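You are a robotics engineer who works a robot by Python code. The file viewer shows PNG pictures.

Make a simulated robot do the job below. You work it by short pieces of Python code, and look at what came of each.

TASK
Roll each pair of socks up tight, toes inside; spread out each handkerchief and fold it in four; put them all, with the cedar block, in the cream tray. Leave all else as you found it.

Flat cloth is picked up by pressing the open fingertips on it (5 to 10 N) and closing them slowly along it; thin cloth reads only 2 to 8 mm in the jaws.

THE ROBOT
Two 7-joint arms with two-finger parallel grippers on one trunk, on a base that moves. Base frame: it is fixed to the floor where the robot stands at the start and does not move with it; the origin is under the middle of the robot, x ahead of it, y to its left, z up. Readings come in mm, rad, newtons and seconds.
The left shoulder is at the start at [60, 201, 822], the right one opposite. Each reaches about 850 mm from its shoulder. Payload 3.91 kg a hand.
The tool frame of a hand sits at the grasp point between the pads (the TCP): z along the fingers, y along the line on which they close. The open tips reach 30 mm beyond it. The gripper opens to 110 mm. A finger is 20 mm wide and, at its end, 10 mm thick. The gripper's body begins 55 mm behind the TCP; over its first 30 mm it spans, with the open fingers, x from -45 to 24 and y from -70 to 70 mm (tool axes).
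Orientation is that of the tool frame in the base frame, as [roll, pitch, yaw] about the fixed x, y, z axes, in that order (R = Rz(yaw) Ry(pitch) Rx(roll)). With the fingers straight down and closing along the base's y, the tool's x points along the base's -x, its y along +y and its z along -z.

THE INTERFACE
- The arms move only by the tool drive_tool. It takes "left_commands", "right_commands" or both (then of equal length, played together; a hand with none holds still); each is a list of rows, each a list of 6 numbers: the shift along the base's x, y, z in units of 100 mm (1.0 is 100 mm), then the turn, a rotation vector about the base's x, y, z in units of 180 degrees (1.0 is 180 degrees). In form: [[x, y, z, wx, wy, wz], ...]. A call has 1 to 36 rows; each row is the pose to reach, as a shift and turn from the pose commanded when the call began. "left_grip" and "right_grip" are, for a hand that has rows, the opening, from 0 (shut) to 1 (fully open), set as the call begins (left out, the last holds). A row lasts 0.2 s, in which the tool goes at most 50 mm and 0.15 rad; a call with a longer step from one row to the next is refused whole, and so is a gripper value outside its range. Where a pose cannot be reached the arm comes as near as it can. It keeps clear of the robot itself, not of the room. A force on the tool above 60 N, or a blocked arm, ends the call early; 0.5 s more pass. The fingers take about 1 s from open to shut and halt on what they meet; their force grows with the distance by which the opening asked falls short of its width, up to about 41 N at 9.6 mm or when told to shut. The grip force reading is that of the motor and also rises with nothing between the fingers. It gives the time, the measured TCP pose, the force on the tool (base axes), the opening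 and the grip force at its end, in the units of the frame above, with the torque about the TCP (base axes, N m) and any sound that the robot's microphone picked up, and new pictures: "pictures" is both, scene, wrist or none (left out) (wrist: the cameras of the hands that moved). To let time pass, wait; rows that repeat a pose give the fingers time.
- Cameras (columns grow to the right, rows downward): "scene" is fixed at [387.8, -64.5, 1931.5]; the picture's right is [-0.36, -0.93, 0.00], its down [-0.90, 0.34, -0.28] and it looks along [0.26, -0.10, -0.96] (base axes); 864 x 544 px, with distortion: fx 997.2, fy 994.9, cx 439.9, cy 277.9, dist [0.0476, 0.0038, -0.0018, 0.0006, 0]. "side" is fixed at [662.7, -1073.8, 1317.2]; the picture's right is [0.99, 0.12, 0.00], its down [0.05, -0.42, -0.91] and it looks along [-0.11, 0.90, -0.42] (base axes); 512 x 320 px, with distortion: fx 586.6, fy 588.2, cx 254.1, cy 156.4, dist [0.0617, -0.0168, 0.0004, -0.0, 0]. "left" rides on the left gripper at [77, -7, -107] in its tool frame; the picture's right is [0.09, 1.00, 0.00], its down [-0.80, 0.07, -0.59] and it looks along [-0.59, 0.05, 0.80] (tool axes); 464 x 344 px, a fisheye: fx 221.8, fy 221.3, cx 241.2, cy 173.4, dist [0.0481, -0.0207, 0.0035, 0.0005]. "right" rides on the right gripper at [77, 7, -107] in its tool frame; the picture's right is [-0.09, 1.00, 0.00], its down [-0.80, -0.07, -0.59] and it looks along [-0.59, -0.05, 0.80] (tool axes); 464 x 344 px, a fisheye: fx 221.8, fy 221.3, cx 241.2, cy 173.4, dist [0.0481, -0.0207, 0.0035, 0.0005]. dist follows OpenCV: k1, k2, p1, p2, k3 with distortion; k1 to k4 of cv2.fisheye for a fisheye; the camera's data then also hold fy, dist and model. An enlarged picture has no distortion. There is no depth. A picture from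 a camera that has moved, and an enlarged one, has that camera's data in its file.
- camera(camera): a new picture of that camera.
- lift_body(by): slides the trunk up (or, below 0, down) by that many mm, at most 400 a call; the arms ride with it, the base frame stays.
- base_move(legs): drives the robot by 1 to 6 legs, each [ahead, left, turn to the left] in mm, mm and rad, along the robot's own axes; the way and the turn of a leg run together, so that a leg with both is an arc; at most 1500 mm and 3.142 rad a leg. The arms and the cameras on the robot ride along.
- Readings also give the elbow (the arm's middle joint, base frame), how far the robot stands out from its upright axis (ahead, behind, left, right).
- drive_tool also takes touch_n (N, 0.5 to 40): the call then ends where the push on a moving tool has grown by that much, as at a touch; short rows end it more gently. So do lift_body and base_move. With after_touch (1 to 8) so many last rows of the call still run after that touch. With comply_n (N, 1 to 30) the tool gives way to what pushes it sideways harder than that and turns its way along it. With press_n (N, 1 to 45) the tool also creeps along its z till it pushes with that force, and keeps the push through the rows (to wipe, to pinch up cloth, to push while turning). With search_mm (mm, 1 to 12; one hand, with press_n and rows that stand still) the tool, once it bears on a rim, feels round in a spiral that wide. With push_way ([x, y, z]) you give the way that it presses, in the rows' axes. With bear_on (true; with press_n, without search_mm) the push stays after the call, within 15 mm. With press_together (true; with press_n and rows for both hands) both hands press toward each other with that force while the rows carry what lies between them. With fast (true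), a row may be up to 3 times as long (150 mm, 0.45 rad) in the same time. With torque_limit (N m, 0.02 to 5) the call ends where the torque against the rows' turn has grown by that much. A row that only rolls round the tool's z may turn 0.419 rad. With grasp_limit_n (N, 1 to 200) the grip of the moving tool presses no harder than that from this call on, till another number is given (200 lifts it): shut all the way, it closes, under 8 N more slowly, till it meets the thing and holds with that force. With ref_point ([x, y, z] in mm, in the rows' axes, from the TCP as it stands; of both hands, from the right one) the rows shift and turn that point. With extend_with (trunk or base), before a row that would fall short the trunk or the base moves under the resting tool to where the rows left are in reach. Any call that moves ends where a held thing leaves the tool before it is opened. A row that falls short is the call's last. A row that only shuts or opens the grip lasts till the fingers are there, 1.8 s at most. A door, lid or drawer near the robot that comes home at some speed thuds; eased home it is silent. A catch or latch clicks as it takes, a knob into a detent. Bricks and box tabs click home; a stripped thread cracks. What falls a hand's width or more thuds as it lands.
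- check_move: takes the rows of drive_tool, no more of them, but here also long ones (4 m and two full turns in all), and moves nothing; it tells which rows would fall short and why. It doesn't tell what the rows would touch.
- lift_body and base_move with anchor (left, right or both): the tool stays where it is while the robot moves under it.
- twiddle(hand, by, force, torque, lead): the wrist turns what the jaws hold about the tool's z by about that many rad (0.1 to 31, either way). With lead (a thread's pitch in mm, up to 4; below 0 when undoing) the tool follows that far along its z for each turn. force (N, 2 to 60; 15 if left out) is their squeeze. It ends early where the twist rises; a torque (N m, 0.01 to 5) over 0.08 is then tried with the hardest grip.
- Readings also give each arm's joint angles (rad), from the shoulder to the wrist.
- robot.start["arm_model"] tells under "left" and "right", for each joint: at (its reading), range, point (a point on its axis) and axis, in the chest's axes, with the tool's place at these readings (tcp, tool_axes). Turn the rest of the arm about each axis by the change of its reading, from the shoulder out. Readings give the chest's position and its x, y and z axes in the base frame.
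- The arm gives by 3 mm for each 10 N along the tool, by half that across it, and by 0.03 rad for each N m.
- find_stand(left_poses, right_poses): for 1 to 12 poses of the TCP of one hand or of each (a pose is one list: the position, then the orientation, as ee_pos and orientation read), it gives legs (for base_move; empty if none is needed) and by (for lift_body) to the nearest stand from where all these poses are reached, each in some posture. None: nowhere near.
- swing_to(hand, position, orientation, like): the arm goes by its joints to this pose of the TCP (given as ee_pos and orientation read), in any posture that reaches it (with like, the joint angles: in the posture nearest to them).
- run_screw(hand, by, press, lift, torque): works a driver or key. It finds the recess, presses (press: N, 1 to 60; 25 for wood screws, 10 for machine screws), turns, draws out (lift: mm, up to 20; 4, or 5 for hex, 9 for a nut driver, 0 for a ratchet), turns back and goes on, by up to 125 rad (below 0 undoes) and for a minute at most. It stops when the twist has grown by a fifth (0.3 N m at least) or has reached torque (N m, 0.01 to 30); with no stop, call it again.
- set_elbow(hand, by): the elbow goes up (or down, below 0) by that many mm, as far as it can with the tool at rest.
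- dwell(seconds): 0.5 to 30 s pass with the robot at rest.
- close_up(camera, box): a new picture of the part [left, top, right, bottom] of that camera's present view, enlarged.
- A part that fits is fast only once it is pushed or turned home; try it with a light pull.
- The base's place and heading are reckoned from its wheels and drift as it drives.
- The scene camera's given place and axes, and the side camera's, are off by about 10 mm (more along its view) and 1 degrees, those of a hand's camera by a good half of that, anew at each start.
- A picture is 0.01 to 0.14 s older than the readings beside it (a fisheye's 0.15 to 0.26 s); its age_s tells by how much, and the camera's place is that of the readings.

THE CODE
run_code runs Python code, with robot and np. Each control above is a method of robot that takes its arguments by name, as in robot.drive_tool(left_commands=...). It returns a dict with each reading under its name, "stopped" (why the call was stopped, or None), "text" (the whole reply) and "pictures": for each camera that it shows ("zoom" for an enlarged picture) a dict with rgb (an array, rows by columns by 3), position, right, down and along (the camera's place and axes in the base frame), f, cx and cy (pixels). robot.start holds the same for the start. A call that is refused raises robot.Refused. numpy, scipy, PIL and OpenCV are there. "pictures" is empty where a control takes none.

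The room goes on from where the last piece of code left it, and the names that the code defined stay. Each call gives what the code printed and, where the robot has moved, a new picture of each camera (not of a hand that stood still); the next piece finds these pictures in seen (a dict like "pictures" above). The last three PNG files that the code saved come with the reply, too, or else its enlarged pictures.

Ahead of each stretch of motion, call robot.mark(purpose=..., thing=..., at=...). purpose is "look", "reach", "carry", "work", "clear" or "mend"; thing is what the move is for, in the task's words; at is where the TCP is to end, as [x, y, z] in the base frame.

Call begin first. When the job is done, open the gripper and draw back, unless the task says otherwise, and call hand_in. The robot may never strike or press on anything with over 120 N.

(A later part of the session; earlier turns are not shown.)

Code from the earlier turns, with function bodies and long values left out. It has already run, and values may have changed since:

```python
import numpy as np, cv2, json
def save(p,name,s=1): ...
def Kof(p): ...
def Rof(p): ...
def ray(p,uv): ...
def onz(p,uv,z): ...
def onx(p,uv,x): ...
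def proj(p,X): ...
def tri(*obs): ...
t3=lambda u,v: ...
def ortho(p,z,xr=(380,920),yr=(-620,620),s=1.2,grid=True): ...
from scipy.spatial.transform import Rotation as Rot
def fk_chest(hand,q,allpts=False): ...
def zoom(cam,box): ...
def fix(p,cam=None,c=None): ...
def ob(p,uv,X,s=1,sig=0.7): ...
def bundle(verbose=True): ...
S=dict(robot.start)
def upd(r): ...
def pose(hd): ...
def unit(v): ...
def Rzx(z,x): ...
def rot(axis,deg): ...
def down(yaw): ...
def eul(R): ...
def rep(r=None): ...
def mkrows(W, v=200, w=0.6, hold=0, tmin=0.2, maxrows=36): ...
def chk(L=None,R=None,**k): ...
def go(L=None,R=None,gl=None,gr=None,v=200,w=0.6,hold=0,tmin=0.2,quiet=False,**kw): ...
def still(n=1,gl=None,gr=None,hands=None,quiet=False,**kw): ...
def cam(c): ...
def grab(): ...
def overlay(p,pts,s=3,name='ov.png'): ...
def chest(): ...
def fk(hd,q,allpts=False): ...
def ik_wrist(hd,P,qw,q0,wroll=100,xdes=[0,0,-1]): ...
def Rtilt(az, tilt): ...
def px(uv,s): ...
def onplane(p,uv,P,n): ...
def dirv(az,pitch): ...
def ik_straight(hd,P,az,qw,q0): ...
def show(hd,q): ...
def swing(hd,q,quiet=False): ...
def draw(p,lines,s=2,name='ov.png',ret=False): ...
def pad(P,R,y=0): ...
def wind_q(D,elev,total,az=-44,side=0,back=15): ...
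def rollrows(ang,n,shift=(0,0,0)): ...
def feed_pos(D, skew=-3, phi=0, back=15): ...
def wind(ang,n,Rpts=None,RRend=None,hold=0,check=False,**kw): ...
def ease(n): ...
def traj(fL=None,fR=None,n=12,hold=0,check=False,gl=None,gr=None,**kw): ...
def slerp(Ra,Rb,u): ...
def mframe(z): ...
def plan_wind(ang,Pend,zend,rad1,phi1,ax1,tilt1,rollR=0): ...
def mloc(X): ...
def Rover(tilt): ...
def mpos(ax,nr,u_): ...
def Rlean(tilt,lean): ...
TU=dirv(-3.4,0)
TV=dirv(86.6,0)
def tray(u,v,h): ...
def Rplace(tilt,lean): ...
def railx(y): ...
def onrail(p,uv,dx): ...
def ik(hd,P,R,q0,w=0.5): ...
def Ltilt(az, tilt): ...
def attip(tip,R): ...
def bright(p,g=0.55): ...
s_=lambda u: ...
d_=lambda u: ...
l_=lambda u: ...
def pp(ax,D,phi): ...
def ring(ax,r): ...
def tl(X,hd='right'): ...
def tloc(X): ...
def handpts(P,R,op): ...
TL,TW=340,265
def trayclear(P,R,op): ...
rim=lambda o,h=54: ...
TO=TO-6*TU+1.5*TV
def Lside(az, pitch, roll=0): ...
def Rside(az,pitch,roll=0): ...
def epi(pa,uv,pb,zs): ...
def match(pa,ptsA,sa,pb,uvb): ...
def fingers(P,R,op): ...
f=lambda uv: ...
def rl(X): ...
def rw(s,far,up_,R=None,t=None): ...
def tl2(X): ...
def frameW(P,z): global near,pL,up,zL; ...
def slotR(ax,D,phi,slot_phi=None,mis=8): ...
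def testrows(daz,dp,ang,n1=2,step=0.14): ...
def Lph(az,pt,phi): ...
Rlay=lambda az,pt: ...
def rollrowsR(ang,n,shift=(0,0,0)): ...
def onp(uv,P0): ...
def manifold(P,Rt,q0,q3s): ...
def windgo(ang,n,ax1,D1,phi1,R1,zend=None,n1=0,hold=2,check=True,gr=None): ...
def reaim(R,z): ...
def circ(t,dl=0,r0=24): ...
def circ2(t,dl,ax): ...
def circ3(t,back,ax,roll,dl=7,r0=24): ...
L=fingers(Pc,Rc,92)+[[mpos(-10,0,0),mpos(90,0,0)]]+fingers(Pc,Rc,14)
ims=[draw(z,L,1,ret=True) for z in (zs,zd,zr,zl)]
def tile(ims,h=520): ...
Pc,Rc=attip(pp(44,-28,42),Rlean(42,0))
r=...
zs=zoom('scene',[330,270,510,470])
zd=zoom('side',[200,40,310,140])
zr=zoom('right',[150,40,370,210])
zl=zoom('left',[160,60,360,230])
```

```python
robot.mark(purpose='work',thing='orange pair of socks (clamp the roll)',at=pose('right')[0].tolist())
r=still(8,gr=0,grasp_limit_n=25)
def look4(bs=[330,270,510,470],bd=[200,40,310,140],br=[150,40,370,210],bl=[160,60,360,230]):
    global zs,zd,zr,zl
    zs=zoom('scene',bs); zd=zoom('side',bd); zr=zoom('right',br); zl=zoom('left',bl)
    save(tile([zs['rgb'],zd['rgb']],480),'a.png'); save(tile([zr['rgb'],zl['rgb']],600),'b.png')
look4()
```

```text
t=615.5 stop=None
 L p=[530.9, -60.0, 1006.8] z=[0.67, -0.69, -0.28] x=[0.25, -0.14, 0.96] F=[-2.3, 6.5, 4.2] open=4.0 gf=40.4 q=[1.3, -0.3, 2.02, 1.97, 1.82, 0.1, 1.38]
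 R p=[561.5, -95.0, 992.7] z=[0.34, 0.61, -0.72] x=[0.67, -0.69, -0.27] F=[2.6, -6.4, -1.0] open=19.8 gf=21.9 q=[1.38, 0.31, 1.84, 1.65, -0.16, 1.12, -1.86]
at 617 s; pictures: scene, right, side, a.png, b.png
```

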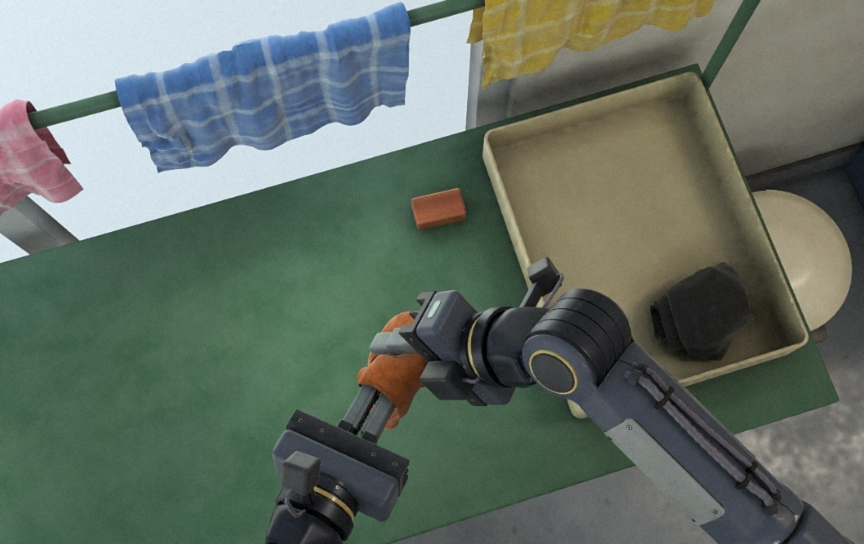

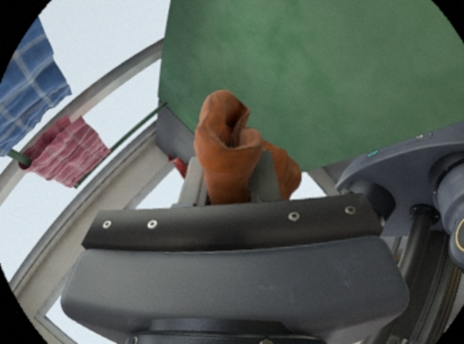

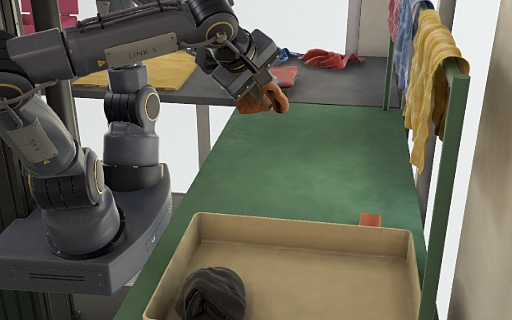

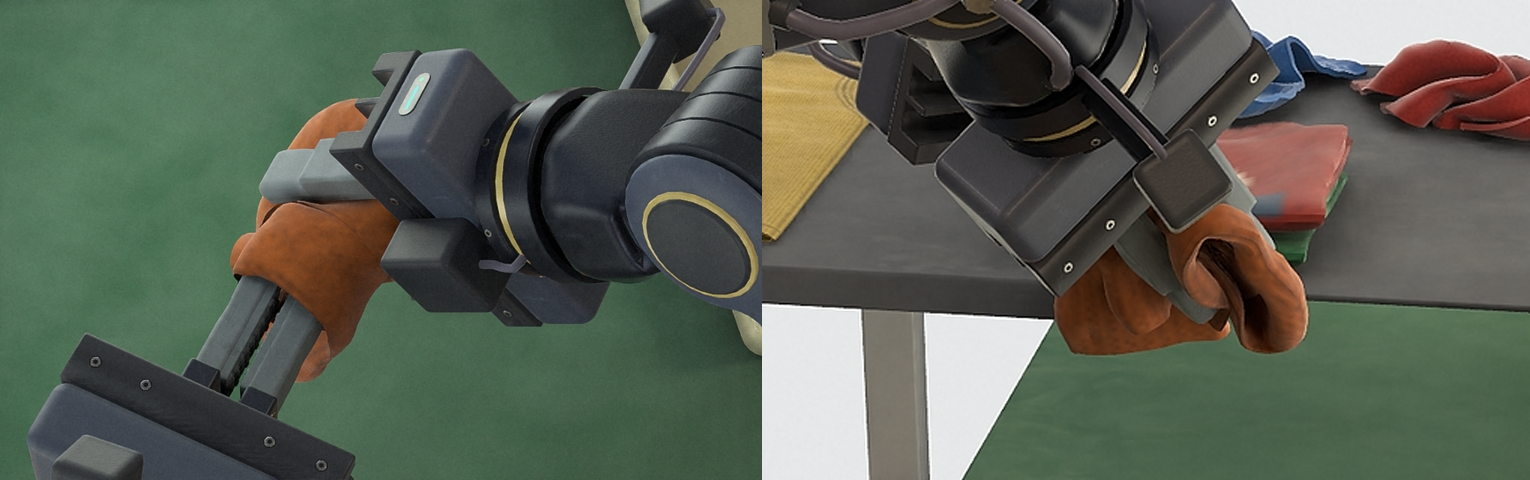

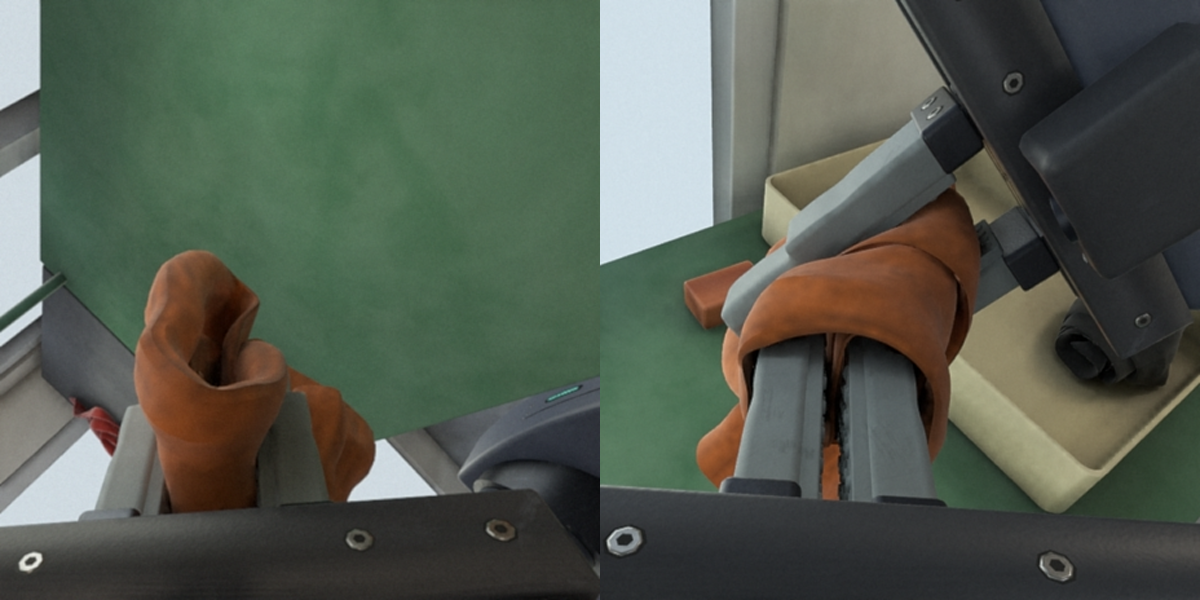

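```python
P0,R0=pose('left'); z0=R0[:,2]
R1=R0@rot([0,0,1],35)
r=chk(L=[(P0-4*z0,R1),(P0-20*z0,R1)],v=25)
robot.mark(purpose='clear',thing='orange pair of socks (draw the left fingers out of the roll)',at=(P0-75*z0).tolist())
r=still(3,gl=5.5)
r=go(L=[(P0-4*z0,R1),(P0-20*z0,R1)],v=25,hold=1)
look4()
```

```text
12 rows: every row is in reach
t=620.0 stop=None
 L p=[531.3, -59.3, 1007.0] z=[0.67, -0.69, -0.27] x=[0.25, -0.14, 0.96] F=[-2.1, 7.0, 4.6] open=6.9 gf=4.0 q=[1.28, -0.32, 1.99, 1.98, 1.86, 0.12, 1.36]
 R p=[560.9, -95.6, 992.5] z=[0.34, 0.6, -0.72] x=[0.67, -0.7, -0.27] F=[2.4, -7.3, -1.0] open=16.5 gf=18.7 q=[1.4, 0.31, 1.86, 1.65, -0.16, 1.11, -1.85]
t=622.4 stop=stopped in row 7 (left hand): the held thing left the tool; the commanded pose is now the measured one
 L p=[529.2, -59.0, 1008.5] z=[0.67, -0.69, -0.28] x=[-0.17, -0.51, 0.84] F=[0.6, 2.4, 1.5] open=5.9 gf=0.0 q=[1.18, -0.39, 1.85, 1.98, 1.72, 0.19, 0.97]
 R p=[561.0, -95.4, 992.2] z=[0.34, 0.61, -0.71] x=[0.67, -0.69, -0.28] F=[-0.6, -2.5, -0.9] open=13.9 gf=21.5 q=[1.39, 0.32, 1.86, 1.66, -0.16, 1.11, -1.85]
!! stopped in row 7 (left hand): the held thing left the tool; the commanded pose is now the measured one
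at 623 s; pictures: scene, right, left, side, a.png, b.png
```

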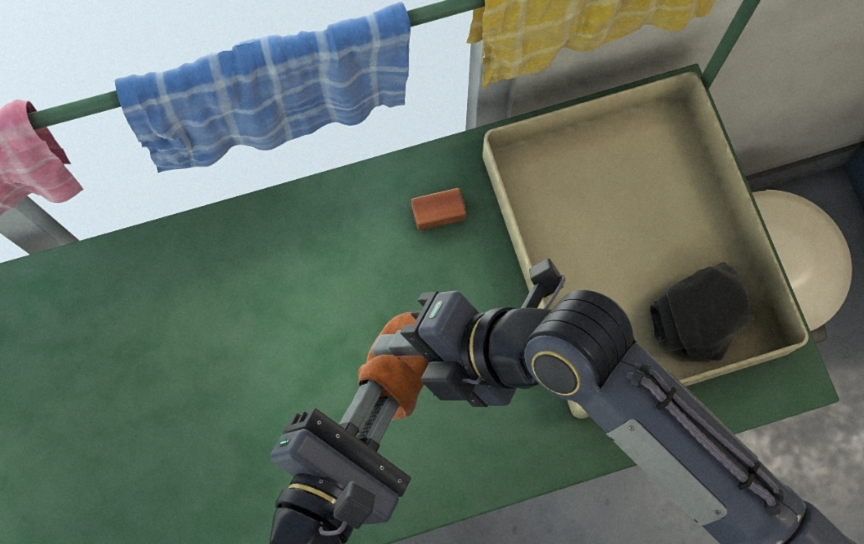

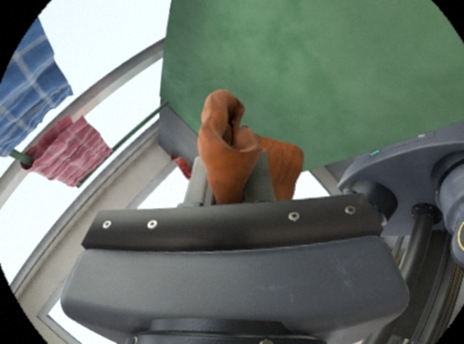

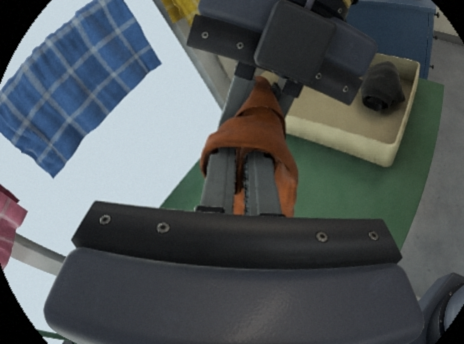

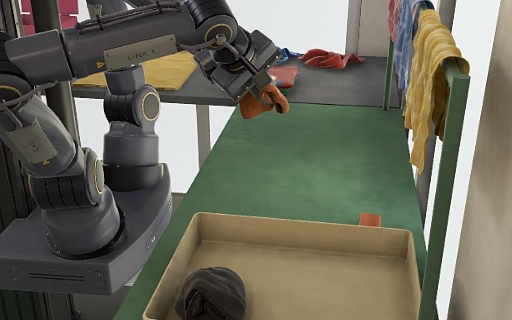

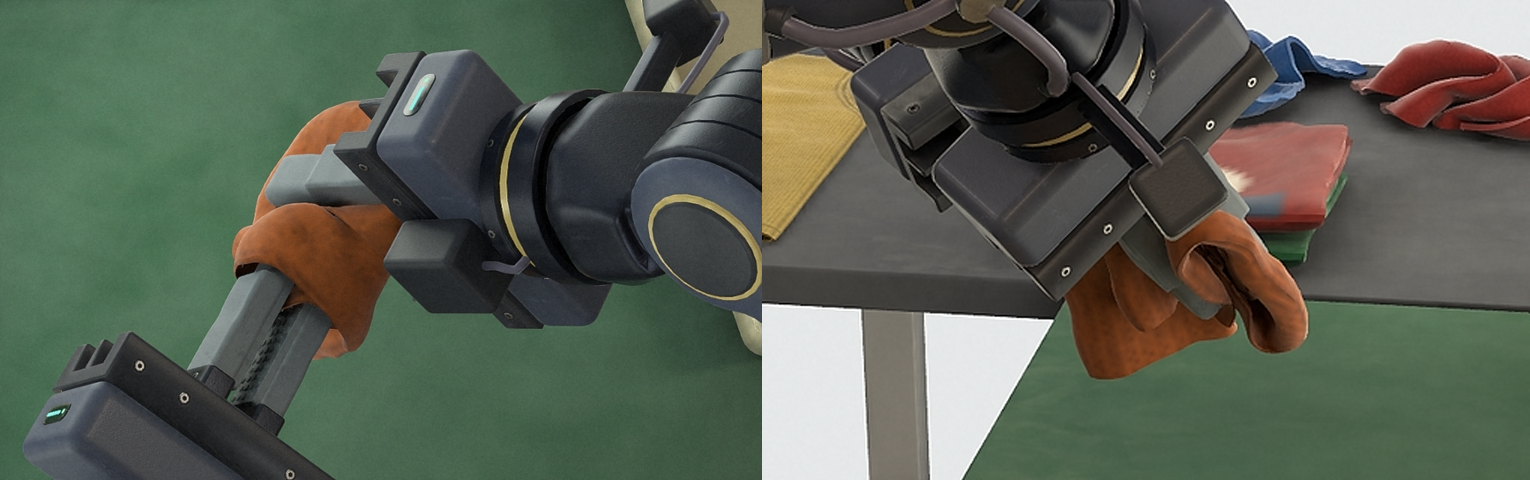

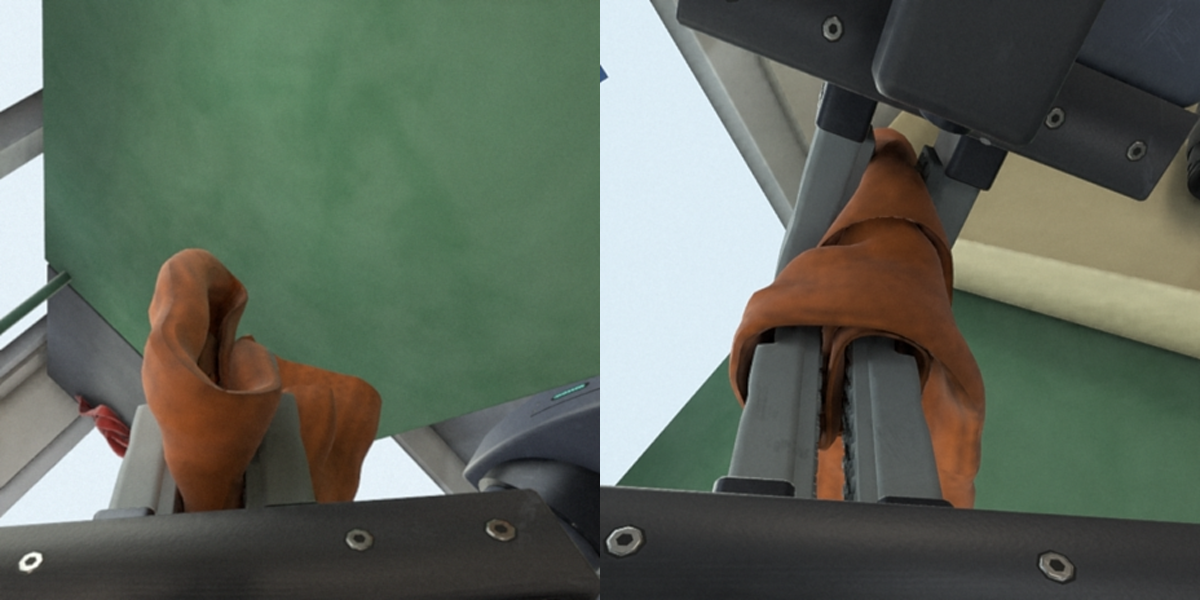

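```python
rep()
P1,R1=pose('left'); z0=R1[:,2]
r=go(L=[(P1-22*z0,R1)],v=25,hold=1)
look4()
```

```text
t=622.4 stop=stopped in row 7 (left hand): the held thing left the tool; the commanded pose is now the measured one
 L p=[529.2, -59.0, 1008.5] z=[0.67, -0.69, -0.28] x=[-0.17, -0.51, 0.84] F=[0.6, 2.4, 1.5] open=5.9 gf=0.0 q=[1.18, -0.39, 1.85, 1.98, 1.72, 0.19, 0.97]
 R p=[561.0, -95.4, 992.2] z=[0.34, 0.61, -0.71] x=[0.67, -0.69, -0.28] F=[-0.6, -2.5, -0.9] open=13.9 gf=21.5 q=[1.39, 0.32, 1.86, 1.66, -0.16, 1.11, -1.85]
t=624.9 stop=None
 L p=[514.4, -43.3, 1013.9] z=[0.67, -0.69, -0.28] x=[-0.17, -0.51, 0.84] F=[1.1, 0.7, -0.2] open=5.0 gf=0.8 q=[1.0, -0.38, 1.65, 2.02, 1.54, 0.22, 1.14]
 R p=[561.3, -94.7, 992.4] z=[0.34, 0.61, -0.71] x=[0.67, -0.69, -0.28] F=[-0.8, -0.7, -0.8] open=13.2 gf=22.5 q=[1.39, 0.32, 1.85, 1.66, -0.16, 1.11, -1.85]
at 625 s; pictures: scene, left, side, a.png, b.png
```

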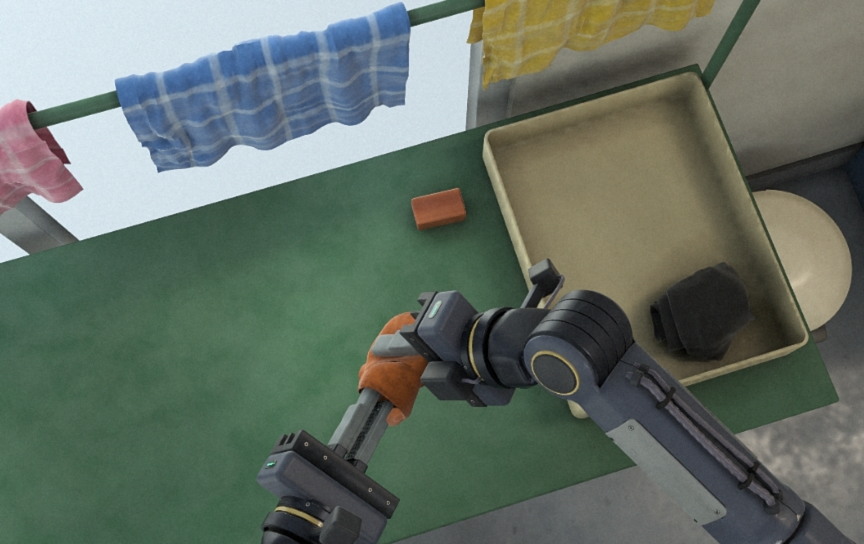

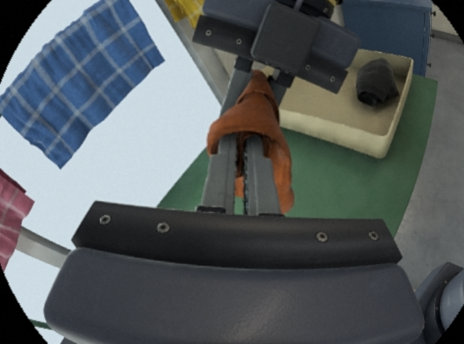

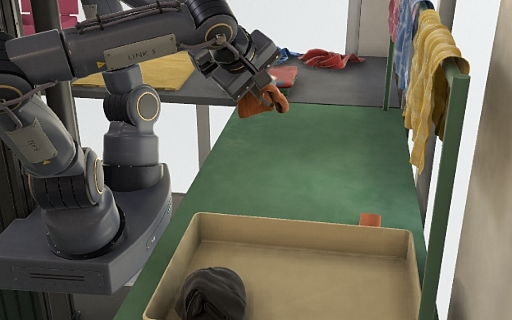

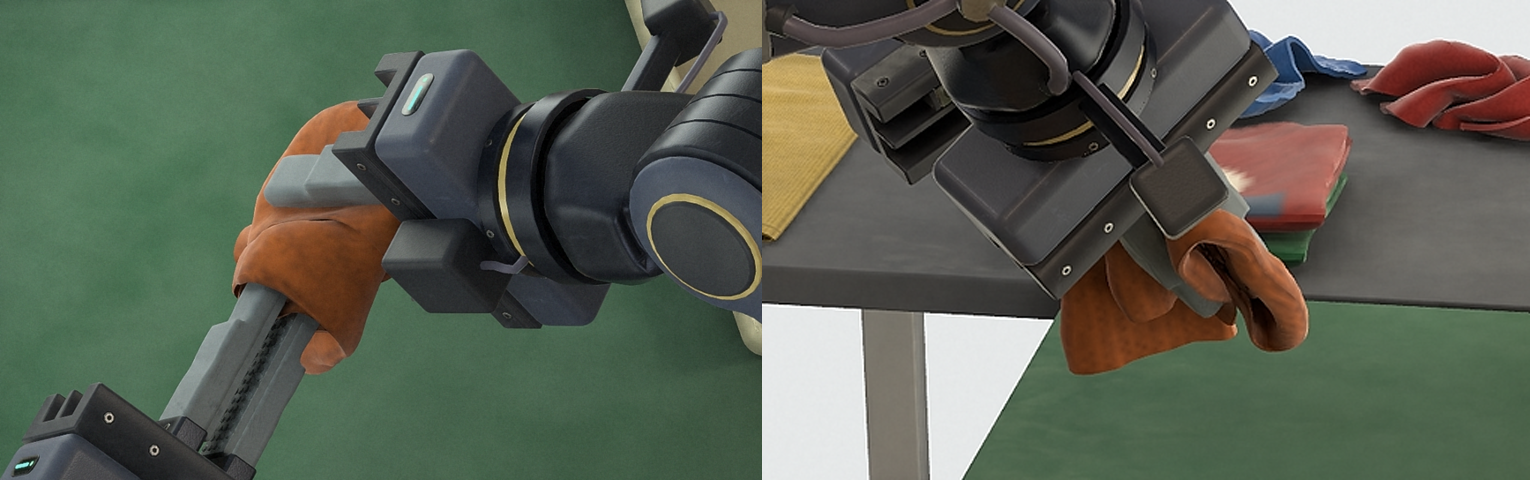

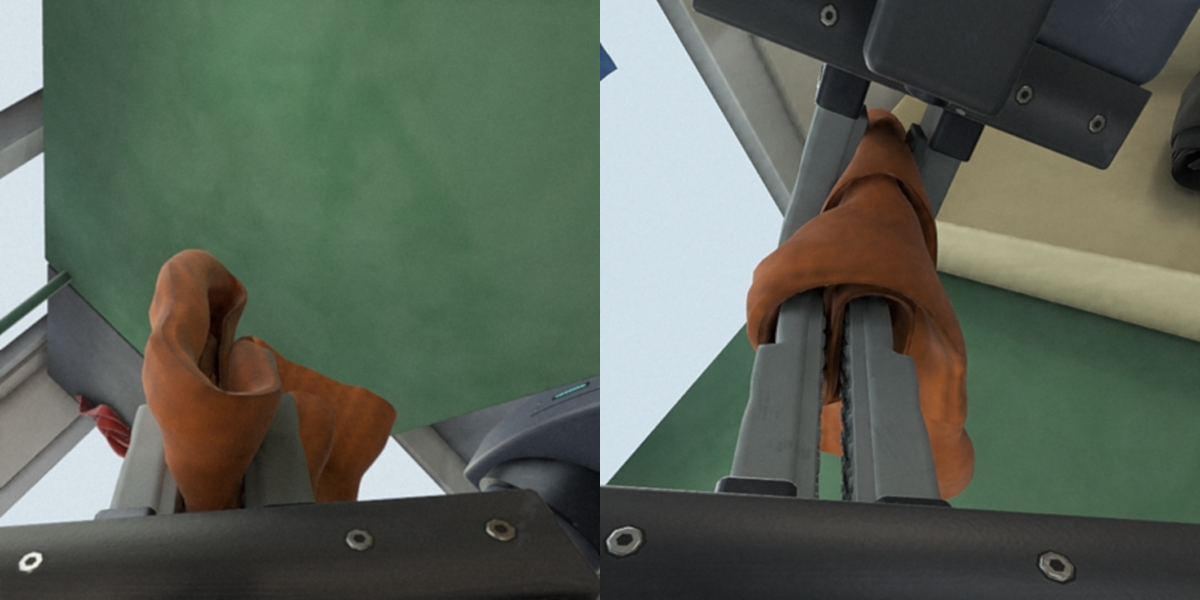

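```python
P1,R1=pose('left'); z0=R1[:,2]
r=chk(L=[(P1-25*z0,R1),(P1-62*z0,R1)],v=[35,70])
r=go(L=[(P1-25*z0,R1),(P1-62*z0,R1)],v=[35,70],hold=1)
look4()
```

```text
8 rows: every row is in reach
t=627.6 stop=None
 L p=[472.9, -0.8, 1031.6] z=[0.67, -0.69, -0.28] x=[-0.17, -0.51, 0.84] F=[1.0, 0.7, -0.2] open=5.0 gf=0.0 q=[0.59, -0.52, 1.14, 2.1, 1.3, 0.41, 1.43]
 R p=[561.1, -94.7, 992.5] z=[0.34, 0.61, -0.71] x=[0.67, -0.69, -0.28] F=[-0.8, -0.9, -0.6] open=13.2 gf=23.0 q=[1.39, 0.32, 1.85, 1.66, -0.16, 1.11, -1.85]
at 628 s; pictures: scene, left, side, a.png, b.png
```

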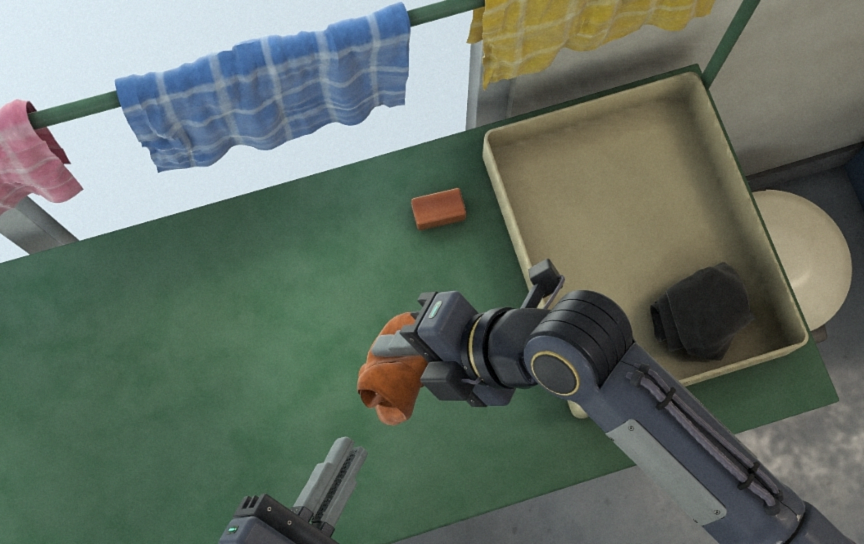

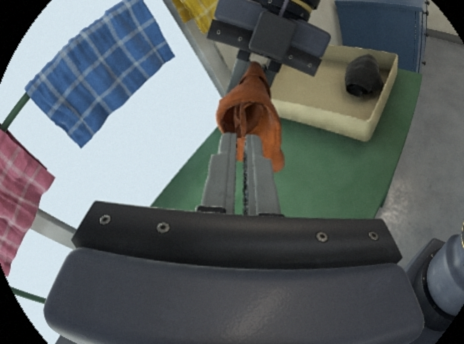

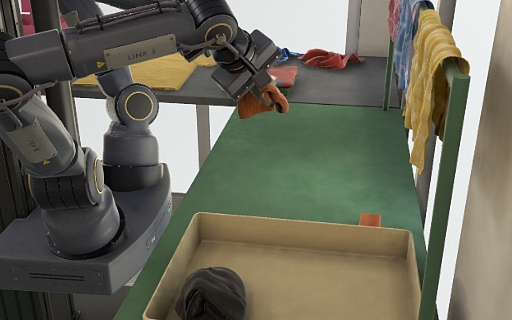

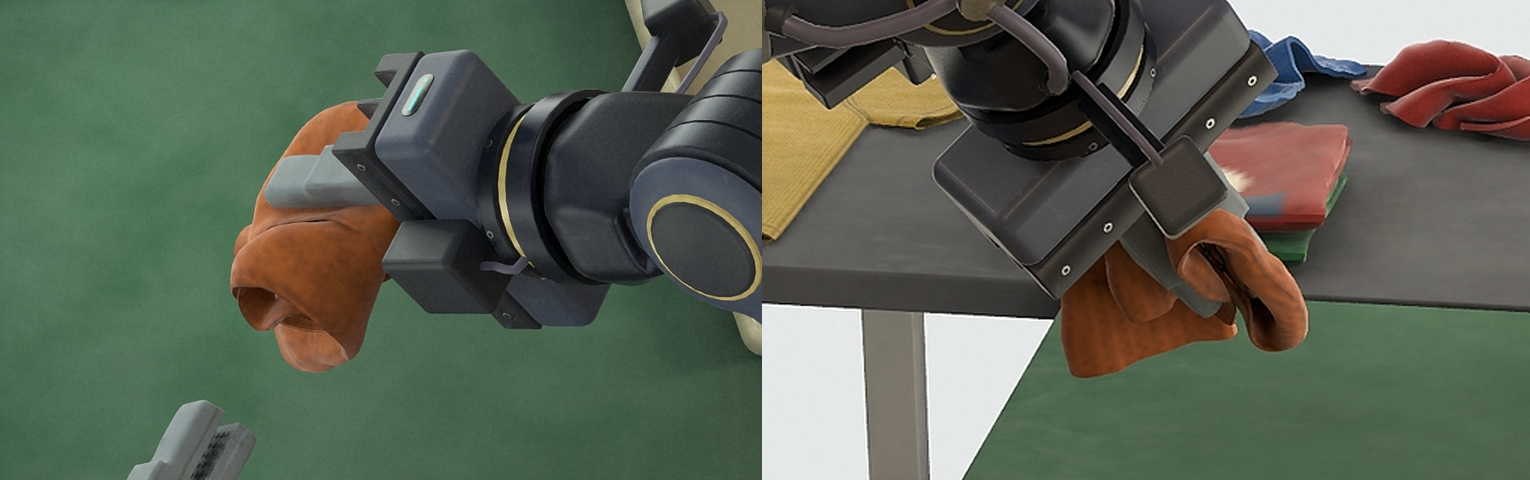

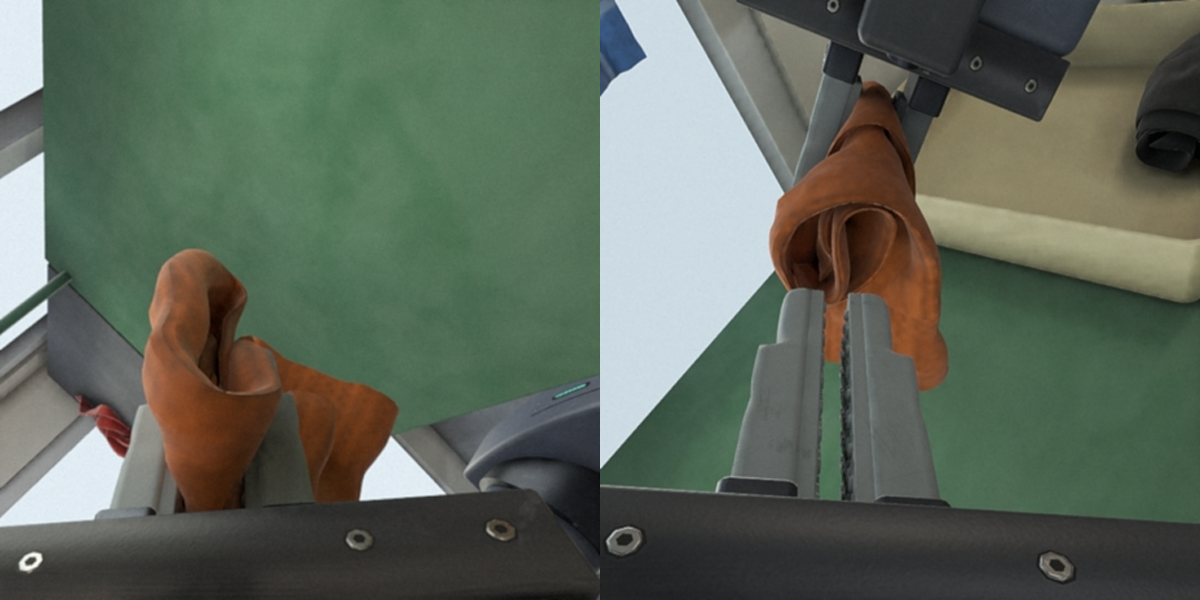

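```python
zd2=zoom('side',[220,65,300,130]); zr2=zoom('right',[185,75,325,215]); zl2=zoom('left',[190,60,310,180]); zs2=zoom('scene',[345,300,445,435])
save(zd2,'a.png',2); save(tile([zr2['rgb'],zl2['rgb']],700),'b.png'); save(zs2,'c.png',1.3)
for a,b in (((208.7,250),(307,315.5)),((316,223),(192,261))):
    X,e=tri((fix(zd),a),(fix(zr),b)); print(X,e,tl(X),mloc(X))
print(TO,TU,TV,TL,TW)
```

```text
[514.2 -71.7 925.3] [0.2, 0.2] [-29.  66.  46.] [ 17.  20. -78.]
[575.4 -50.  936. ] [0.4, 0.4] [-6. 10. 73.] [ 40. -40. -60.]
[ 465.09952059 -255.64680202  771.        ] [ 0.99823983 -0.05930637  0.        ] [0.05930637 0.99823983 0.        ] 340 265
at 628 s; pictures: a.png, b.png, c.png
```

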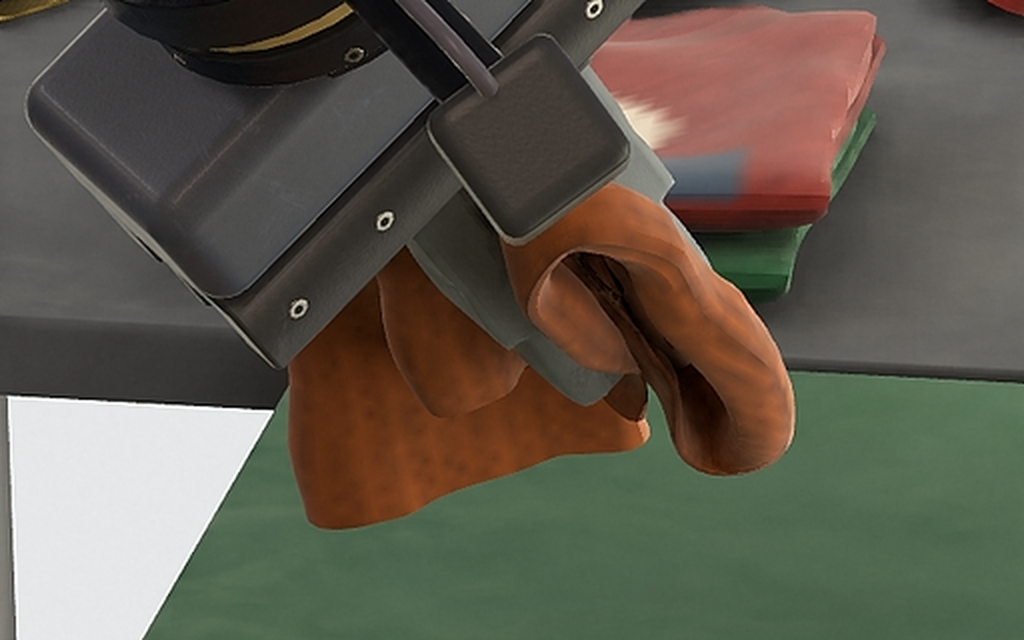

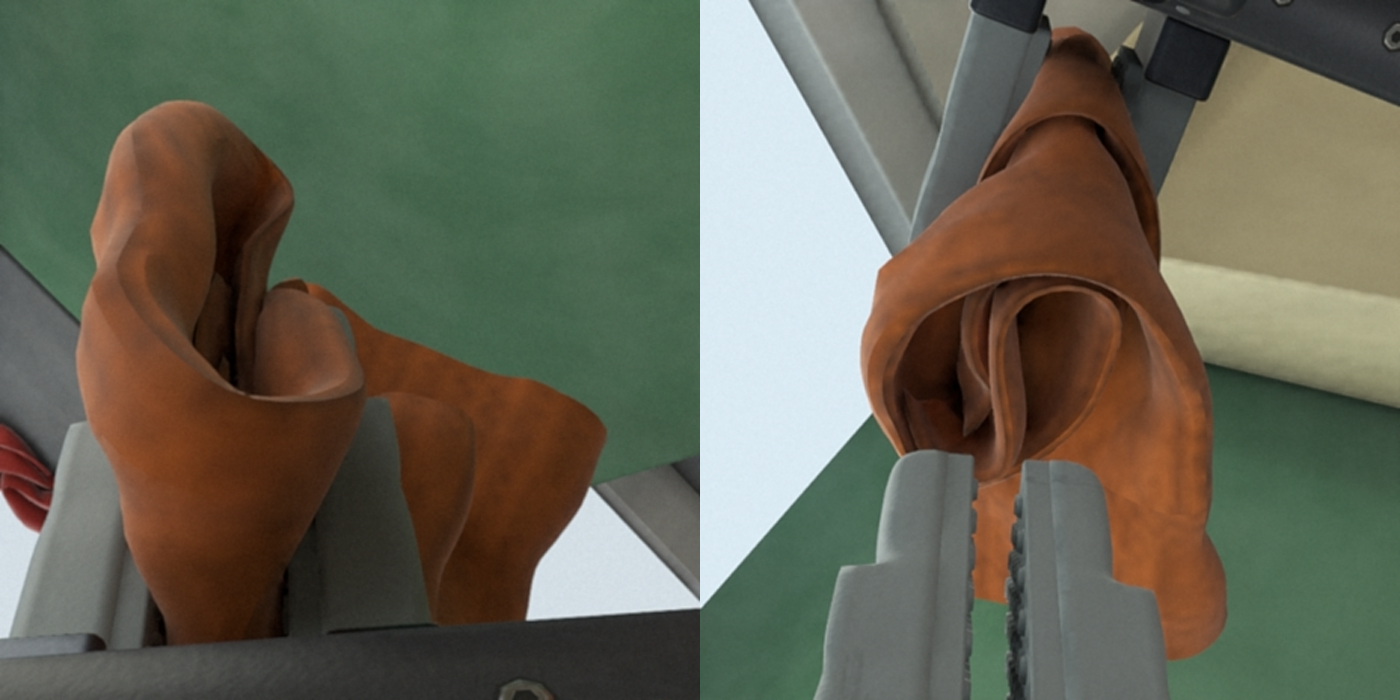

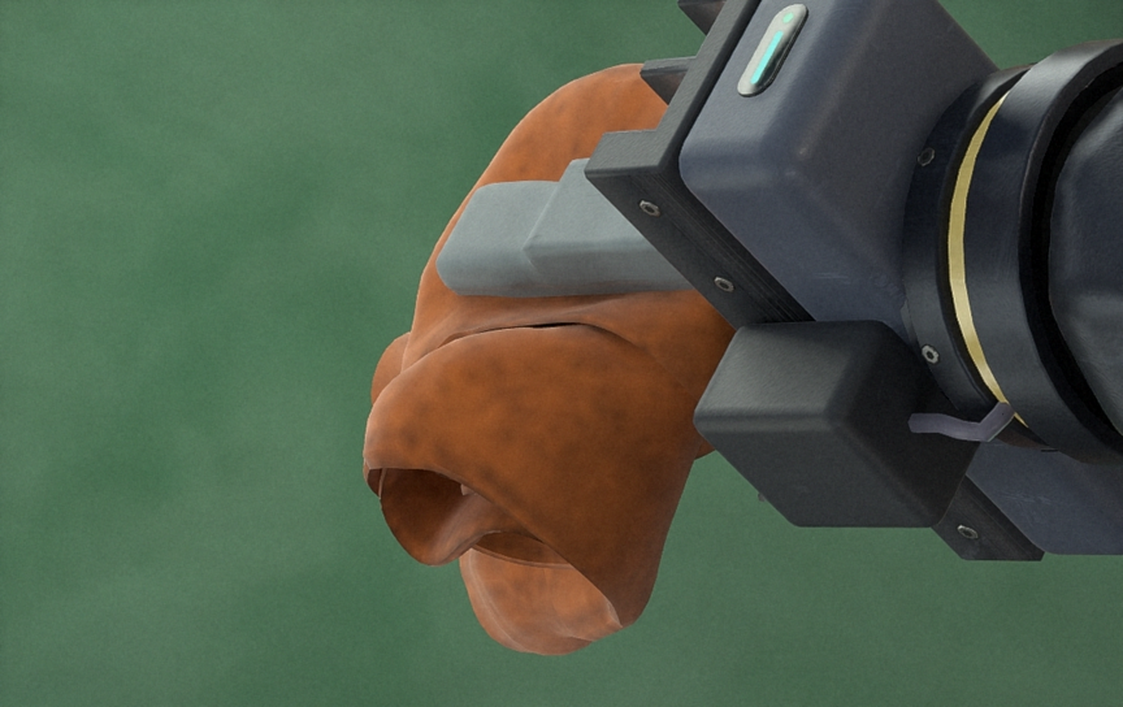

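```python
X,e=tri((fix(zd2),px((445,415),2)),(fix(zr2),px((465,410),700/464))); print('B corner',X,e,tl(X))
ps=cam('scene')
for uv in [(652,308),(665,350),(700,360),(750,310),(722,263)]: print(uv,tloc(onz(fix(ps),uv,800)))
for uv in [(486,137),(578,417),(808,340),(698,68)]: print('rim',uv,tloc(onz(fix(ps),uv,825)))
WP=[(tray(150,55,125),Rplace(42,0)),(tray(140,62,78),Rplace(40,0)),(tray(103,62,67),Rplace(37,0)),(tray(77,62,55),Rplace(34,0)),(tray(58,62,41),Rplace(34,0))]
for P,R in WP: print(P.round(0),R[:,2].round(2),R[:,0].round(2),trayclear(P,R,14))
def pathclear(WP,op,n=8):
    out=[]
    for (a,Ra),(b,Rb) in zip(WP[:-1],WP[1:]):
        c=[trayclear(a+(b-a)*s,Rot.from_rotvec(s*Rot.from_matrix(Rb@Ra.T).as_rotvec()).as_matrix()@Ra,op) for s in np.linspace(0,1,n)]
        out.append({k:min(x[k] for x in c) for k in c[0]})
    return out
for c in pathclear([pose('right')]+WP,14): print(c)
r=chk(R=WP,v=[200,120,70,60,45])
q=np.array(S['right_joint angles'])
for P,R in WP:
    q,e=ik('right',P,R,q); print(q.round(2),round(e,1),fk('right',q,True)[2][3].round(0))
```

```text
B corner [540.5 -87.1 954. ] [0.5, 0.5] [-8. 36. 25.]
(652, 308) [ 92. 125.  29.]
(665, 350) [ 42. 122.  29.]
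(700, 360) [ 19. 156.  29.]
(750, 310) [ 57. 231.  29.]
(722, 263) [119. 221.  29.]
rim (486, 137) [341.   2.  54.]
rim (578, 417) [-4. -2. 54.]
rim (808, 340) [  3. 270.  54.]
rim (698, 68) [352. 272.  54.]
[ 612. -319.  896.] [ 0.67 -0.04 -0.74] [-0.06 -1.   -0.  ] {'near': np.float64(88.0), 'far': np.float64(167.0), 'left': np.float64(57.0), 'right': np.float64(165.0), 'floor': np.float64(91.0)}
[ 601. -326.  849.] [ 0.64 -0.04 -0.77] [-0.06 -1.   -0.  ] {'near': np.float64(51.0), 'far': np.float64(167.0), 'left': np.float64(26.0), 'right': np.float64(130.0), 'floor': np.float64(44.0)}
[ 564. -324.  838.] [ 0.6  -0.04 -0.8 ] [-0.06 -1.   -0.  ] {'near': np.float64(19.0), 'far': np.float64(204.0), 'left': np.float64(21.0), 'right': np.float64(126.0), 'floor': np.float64(33.0)}
[ 538. -322.  826.] [ 0.56 -0.03 -0.83] [-0.06 -1.   -0.  ] {'near': np.float64(8.0), 'far': np.float64(231.0), 'left': np.float64(18.0), 'right': np.float64(122.0), 'floor': np.float64(21.0)}
[ 519. -321.  812.] [ 0.56 -0.03 -0.83] [-0.06 -1.   -0.  ] {'near': np.float64(8.0), 'far': np.float64(250.0), 'left': np.float64(18.0), 'right': np.float64(116.0), 'floor': np.float64(7.0)}
{'near': np.float64(88.0), 'far': np.float64(167.0), 'left': np.float64(51.0), 'right': np.float64(165.0), 'floor': np.float64(91.0)}
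{'near': np.float64(51.0), 'far': np.float64(165.0), 'left': np.float64(26.0), 'right': np.float64(130.0), 'floor': np.float64(44.0)}
{'near': np.float64(19.0), 'far': np.float64(167.0), 'left': np.float64(21.0), 'right': np.float64(126.0), 'floor': np.float64(33.0)}
{'near': np.float64(8.0), 'far': np.float64(204.0), 'left': np.float64(18.0), 'right': np.float64(122.0), 'floor': np.float64(21.0)}
{'near': np.float64(7.0), 'far': np.float64(231.0), 'left': np.float64(18.0), 'right': np.float64(116.0), 'floor': np.float64(7.0)}
25 rows: every row is in reach
[ 1.54 -0.11  1.18  1.83  0.06  0.54 -2.  ] 0.0 [ 192. -227. 1150.]
[ 1.53 -0.    1.19  1.92 -0.15  0.44 -1.87] 0.0 [ 193. -262. 1140.]
[ 1.39 -0.13  0.92  2.01  0.16  0.48 -2.17] 0.0 [ 185. -220. 1152.]
[ 1.35 -0.19  0.83  2.06  0.23  0.51 -2.26] 0.0 [ 180. -203. 1155.]
[ 1.3  -0.21  0.73  2.14  0.32  0.48 -2.38] 0.0 [ 174. -196. 1156.]
at 628 s; pictures: scene, side
```

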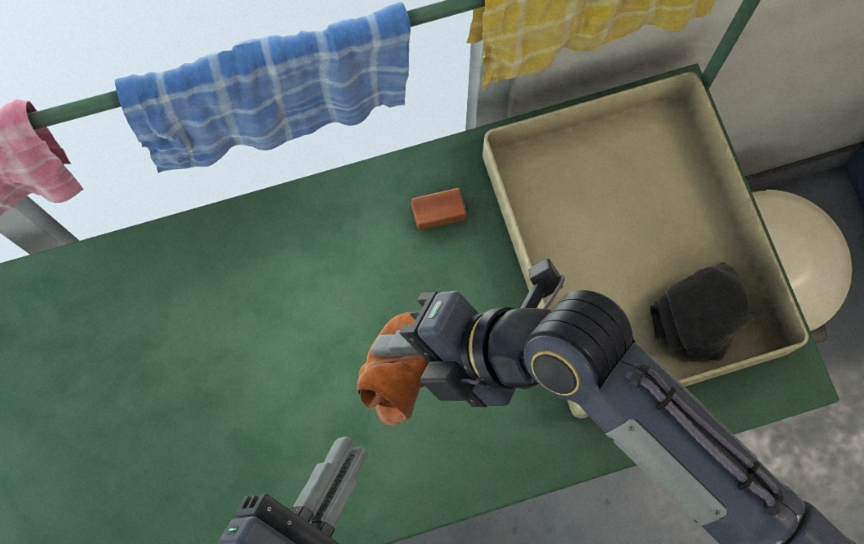

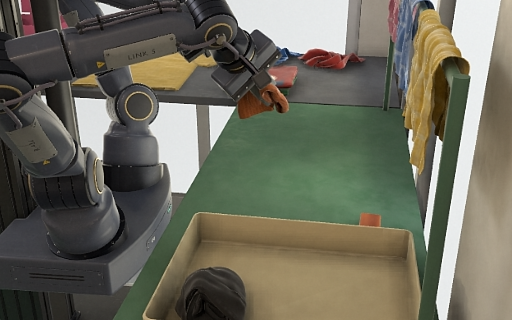

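```python
WP=[(tray(148,52,125),Rplace(42,0)),(tray(140,61,78),Rplace(41,0)),(tray(103,61,67),Rplace(38,0)),(tray(75,61,55),Rplace(36,0)),(tray(54,61,41),Rplace(36,0))]
for c in pathclear([pose('right')]+WP,14)[-2:]: print({k:float(v) for k,v in c.items()})
r=chk(R=WP,v=[200,120,70,60,45])
if 'every' in r['text']:
    robot.mark(purpose='carry',thing='orange pair of socks (roll) to the cream tray',at=WP[-1][0].tolist())
    r=go(R=WP,v=[200,120,70,60,45],hold=1)
    print(S['right_elbow'],tloc(pose('right')[0]))
look4(bs=[530,250,740,440],bd=[150,200,310,320],br=[130,40,370,220],bl=[260,40,420,170])
```

```text
{'near': 5.0, 'far': 204.0, 'left': 16.0, 'right': 122.0, 'floor': 21.0}
{'near': 7.0, 'far': 233.0, 'left': 17.0, 'right': 116.0, 'floor': 7.0}
25 rows: every row is in reach
t=633.0 stop=None
 L p=[472.4, -1.2, 1031.4] z=[0.67, -0.69, -0.28] x=[-0.17, -0.51, 0.84] F=[1.2, 0.8, -0.6] open=5.0 gf=0.1 q=[0.59, -0.52, 1.14, 2.1, 1.3, 0.4, 1.42]
 R p=[514.0, -319.2, 811.8] z=[0.59, -0.04, -0.81] x=[-0.06, -1.0, 0.01] F=[0.6, -0.2, -0.7] open=13.2 gf=22.3 q=[2.09, 0.62, 2.09, 2.18, -1.18, 0.85, -1.09]
[98.0, -402.0, 1021.0] [53. 61. 41.]
at 633 s; pictures: scene, right, side, a.png, b.png
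```

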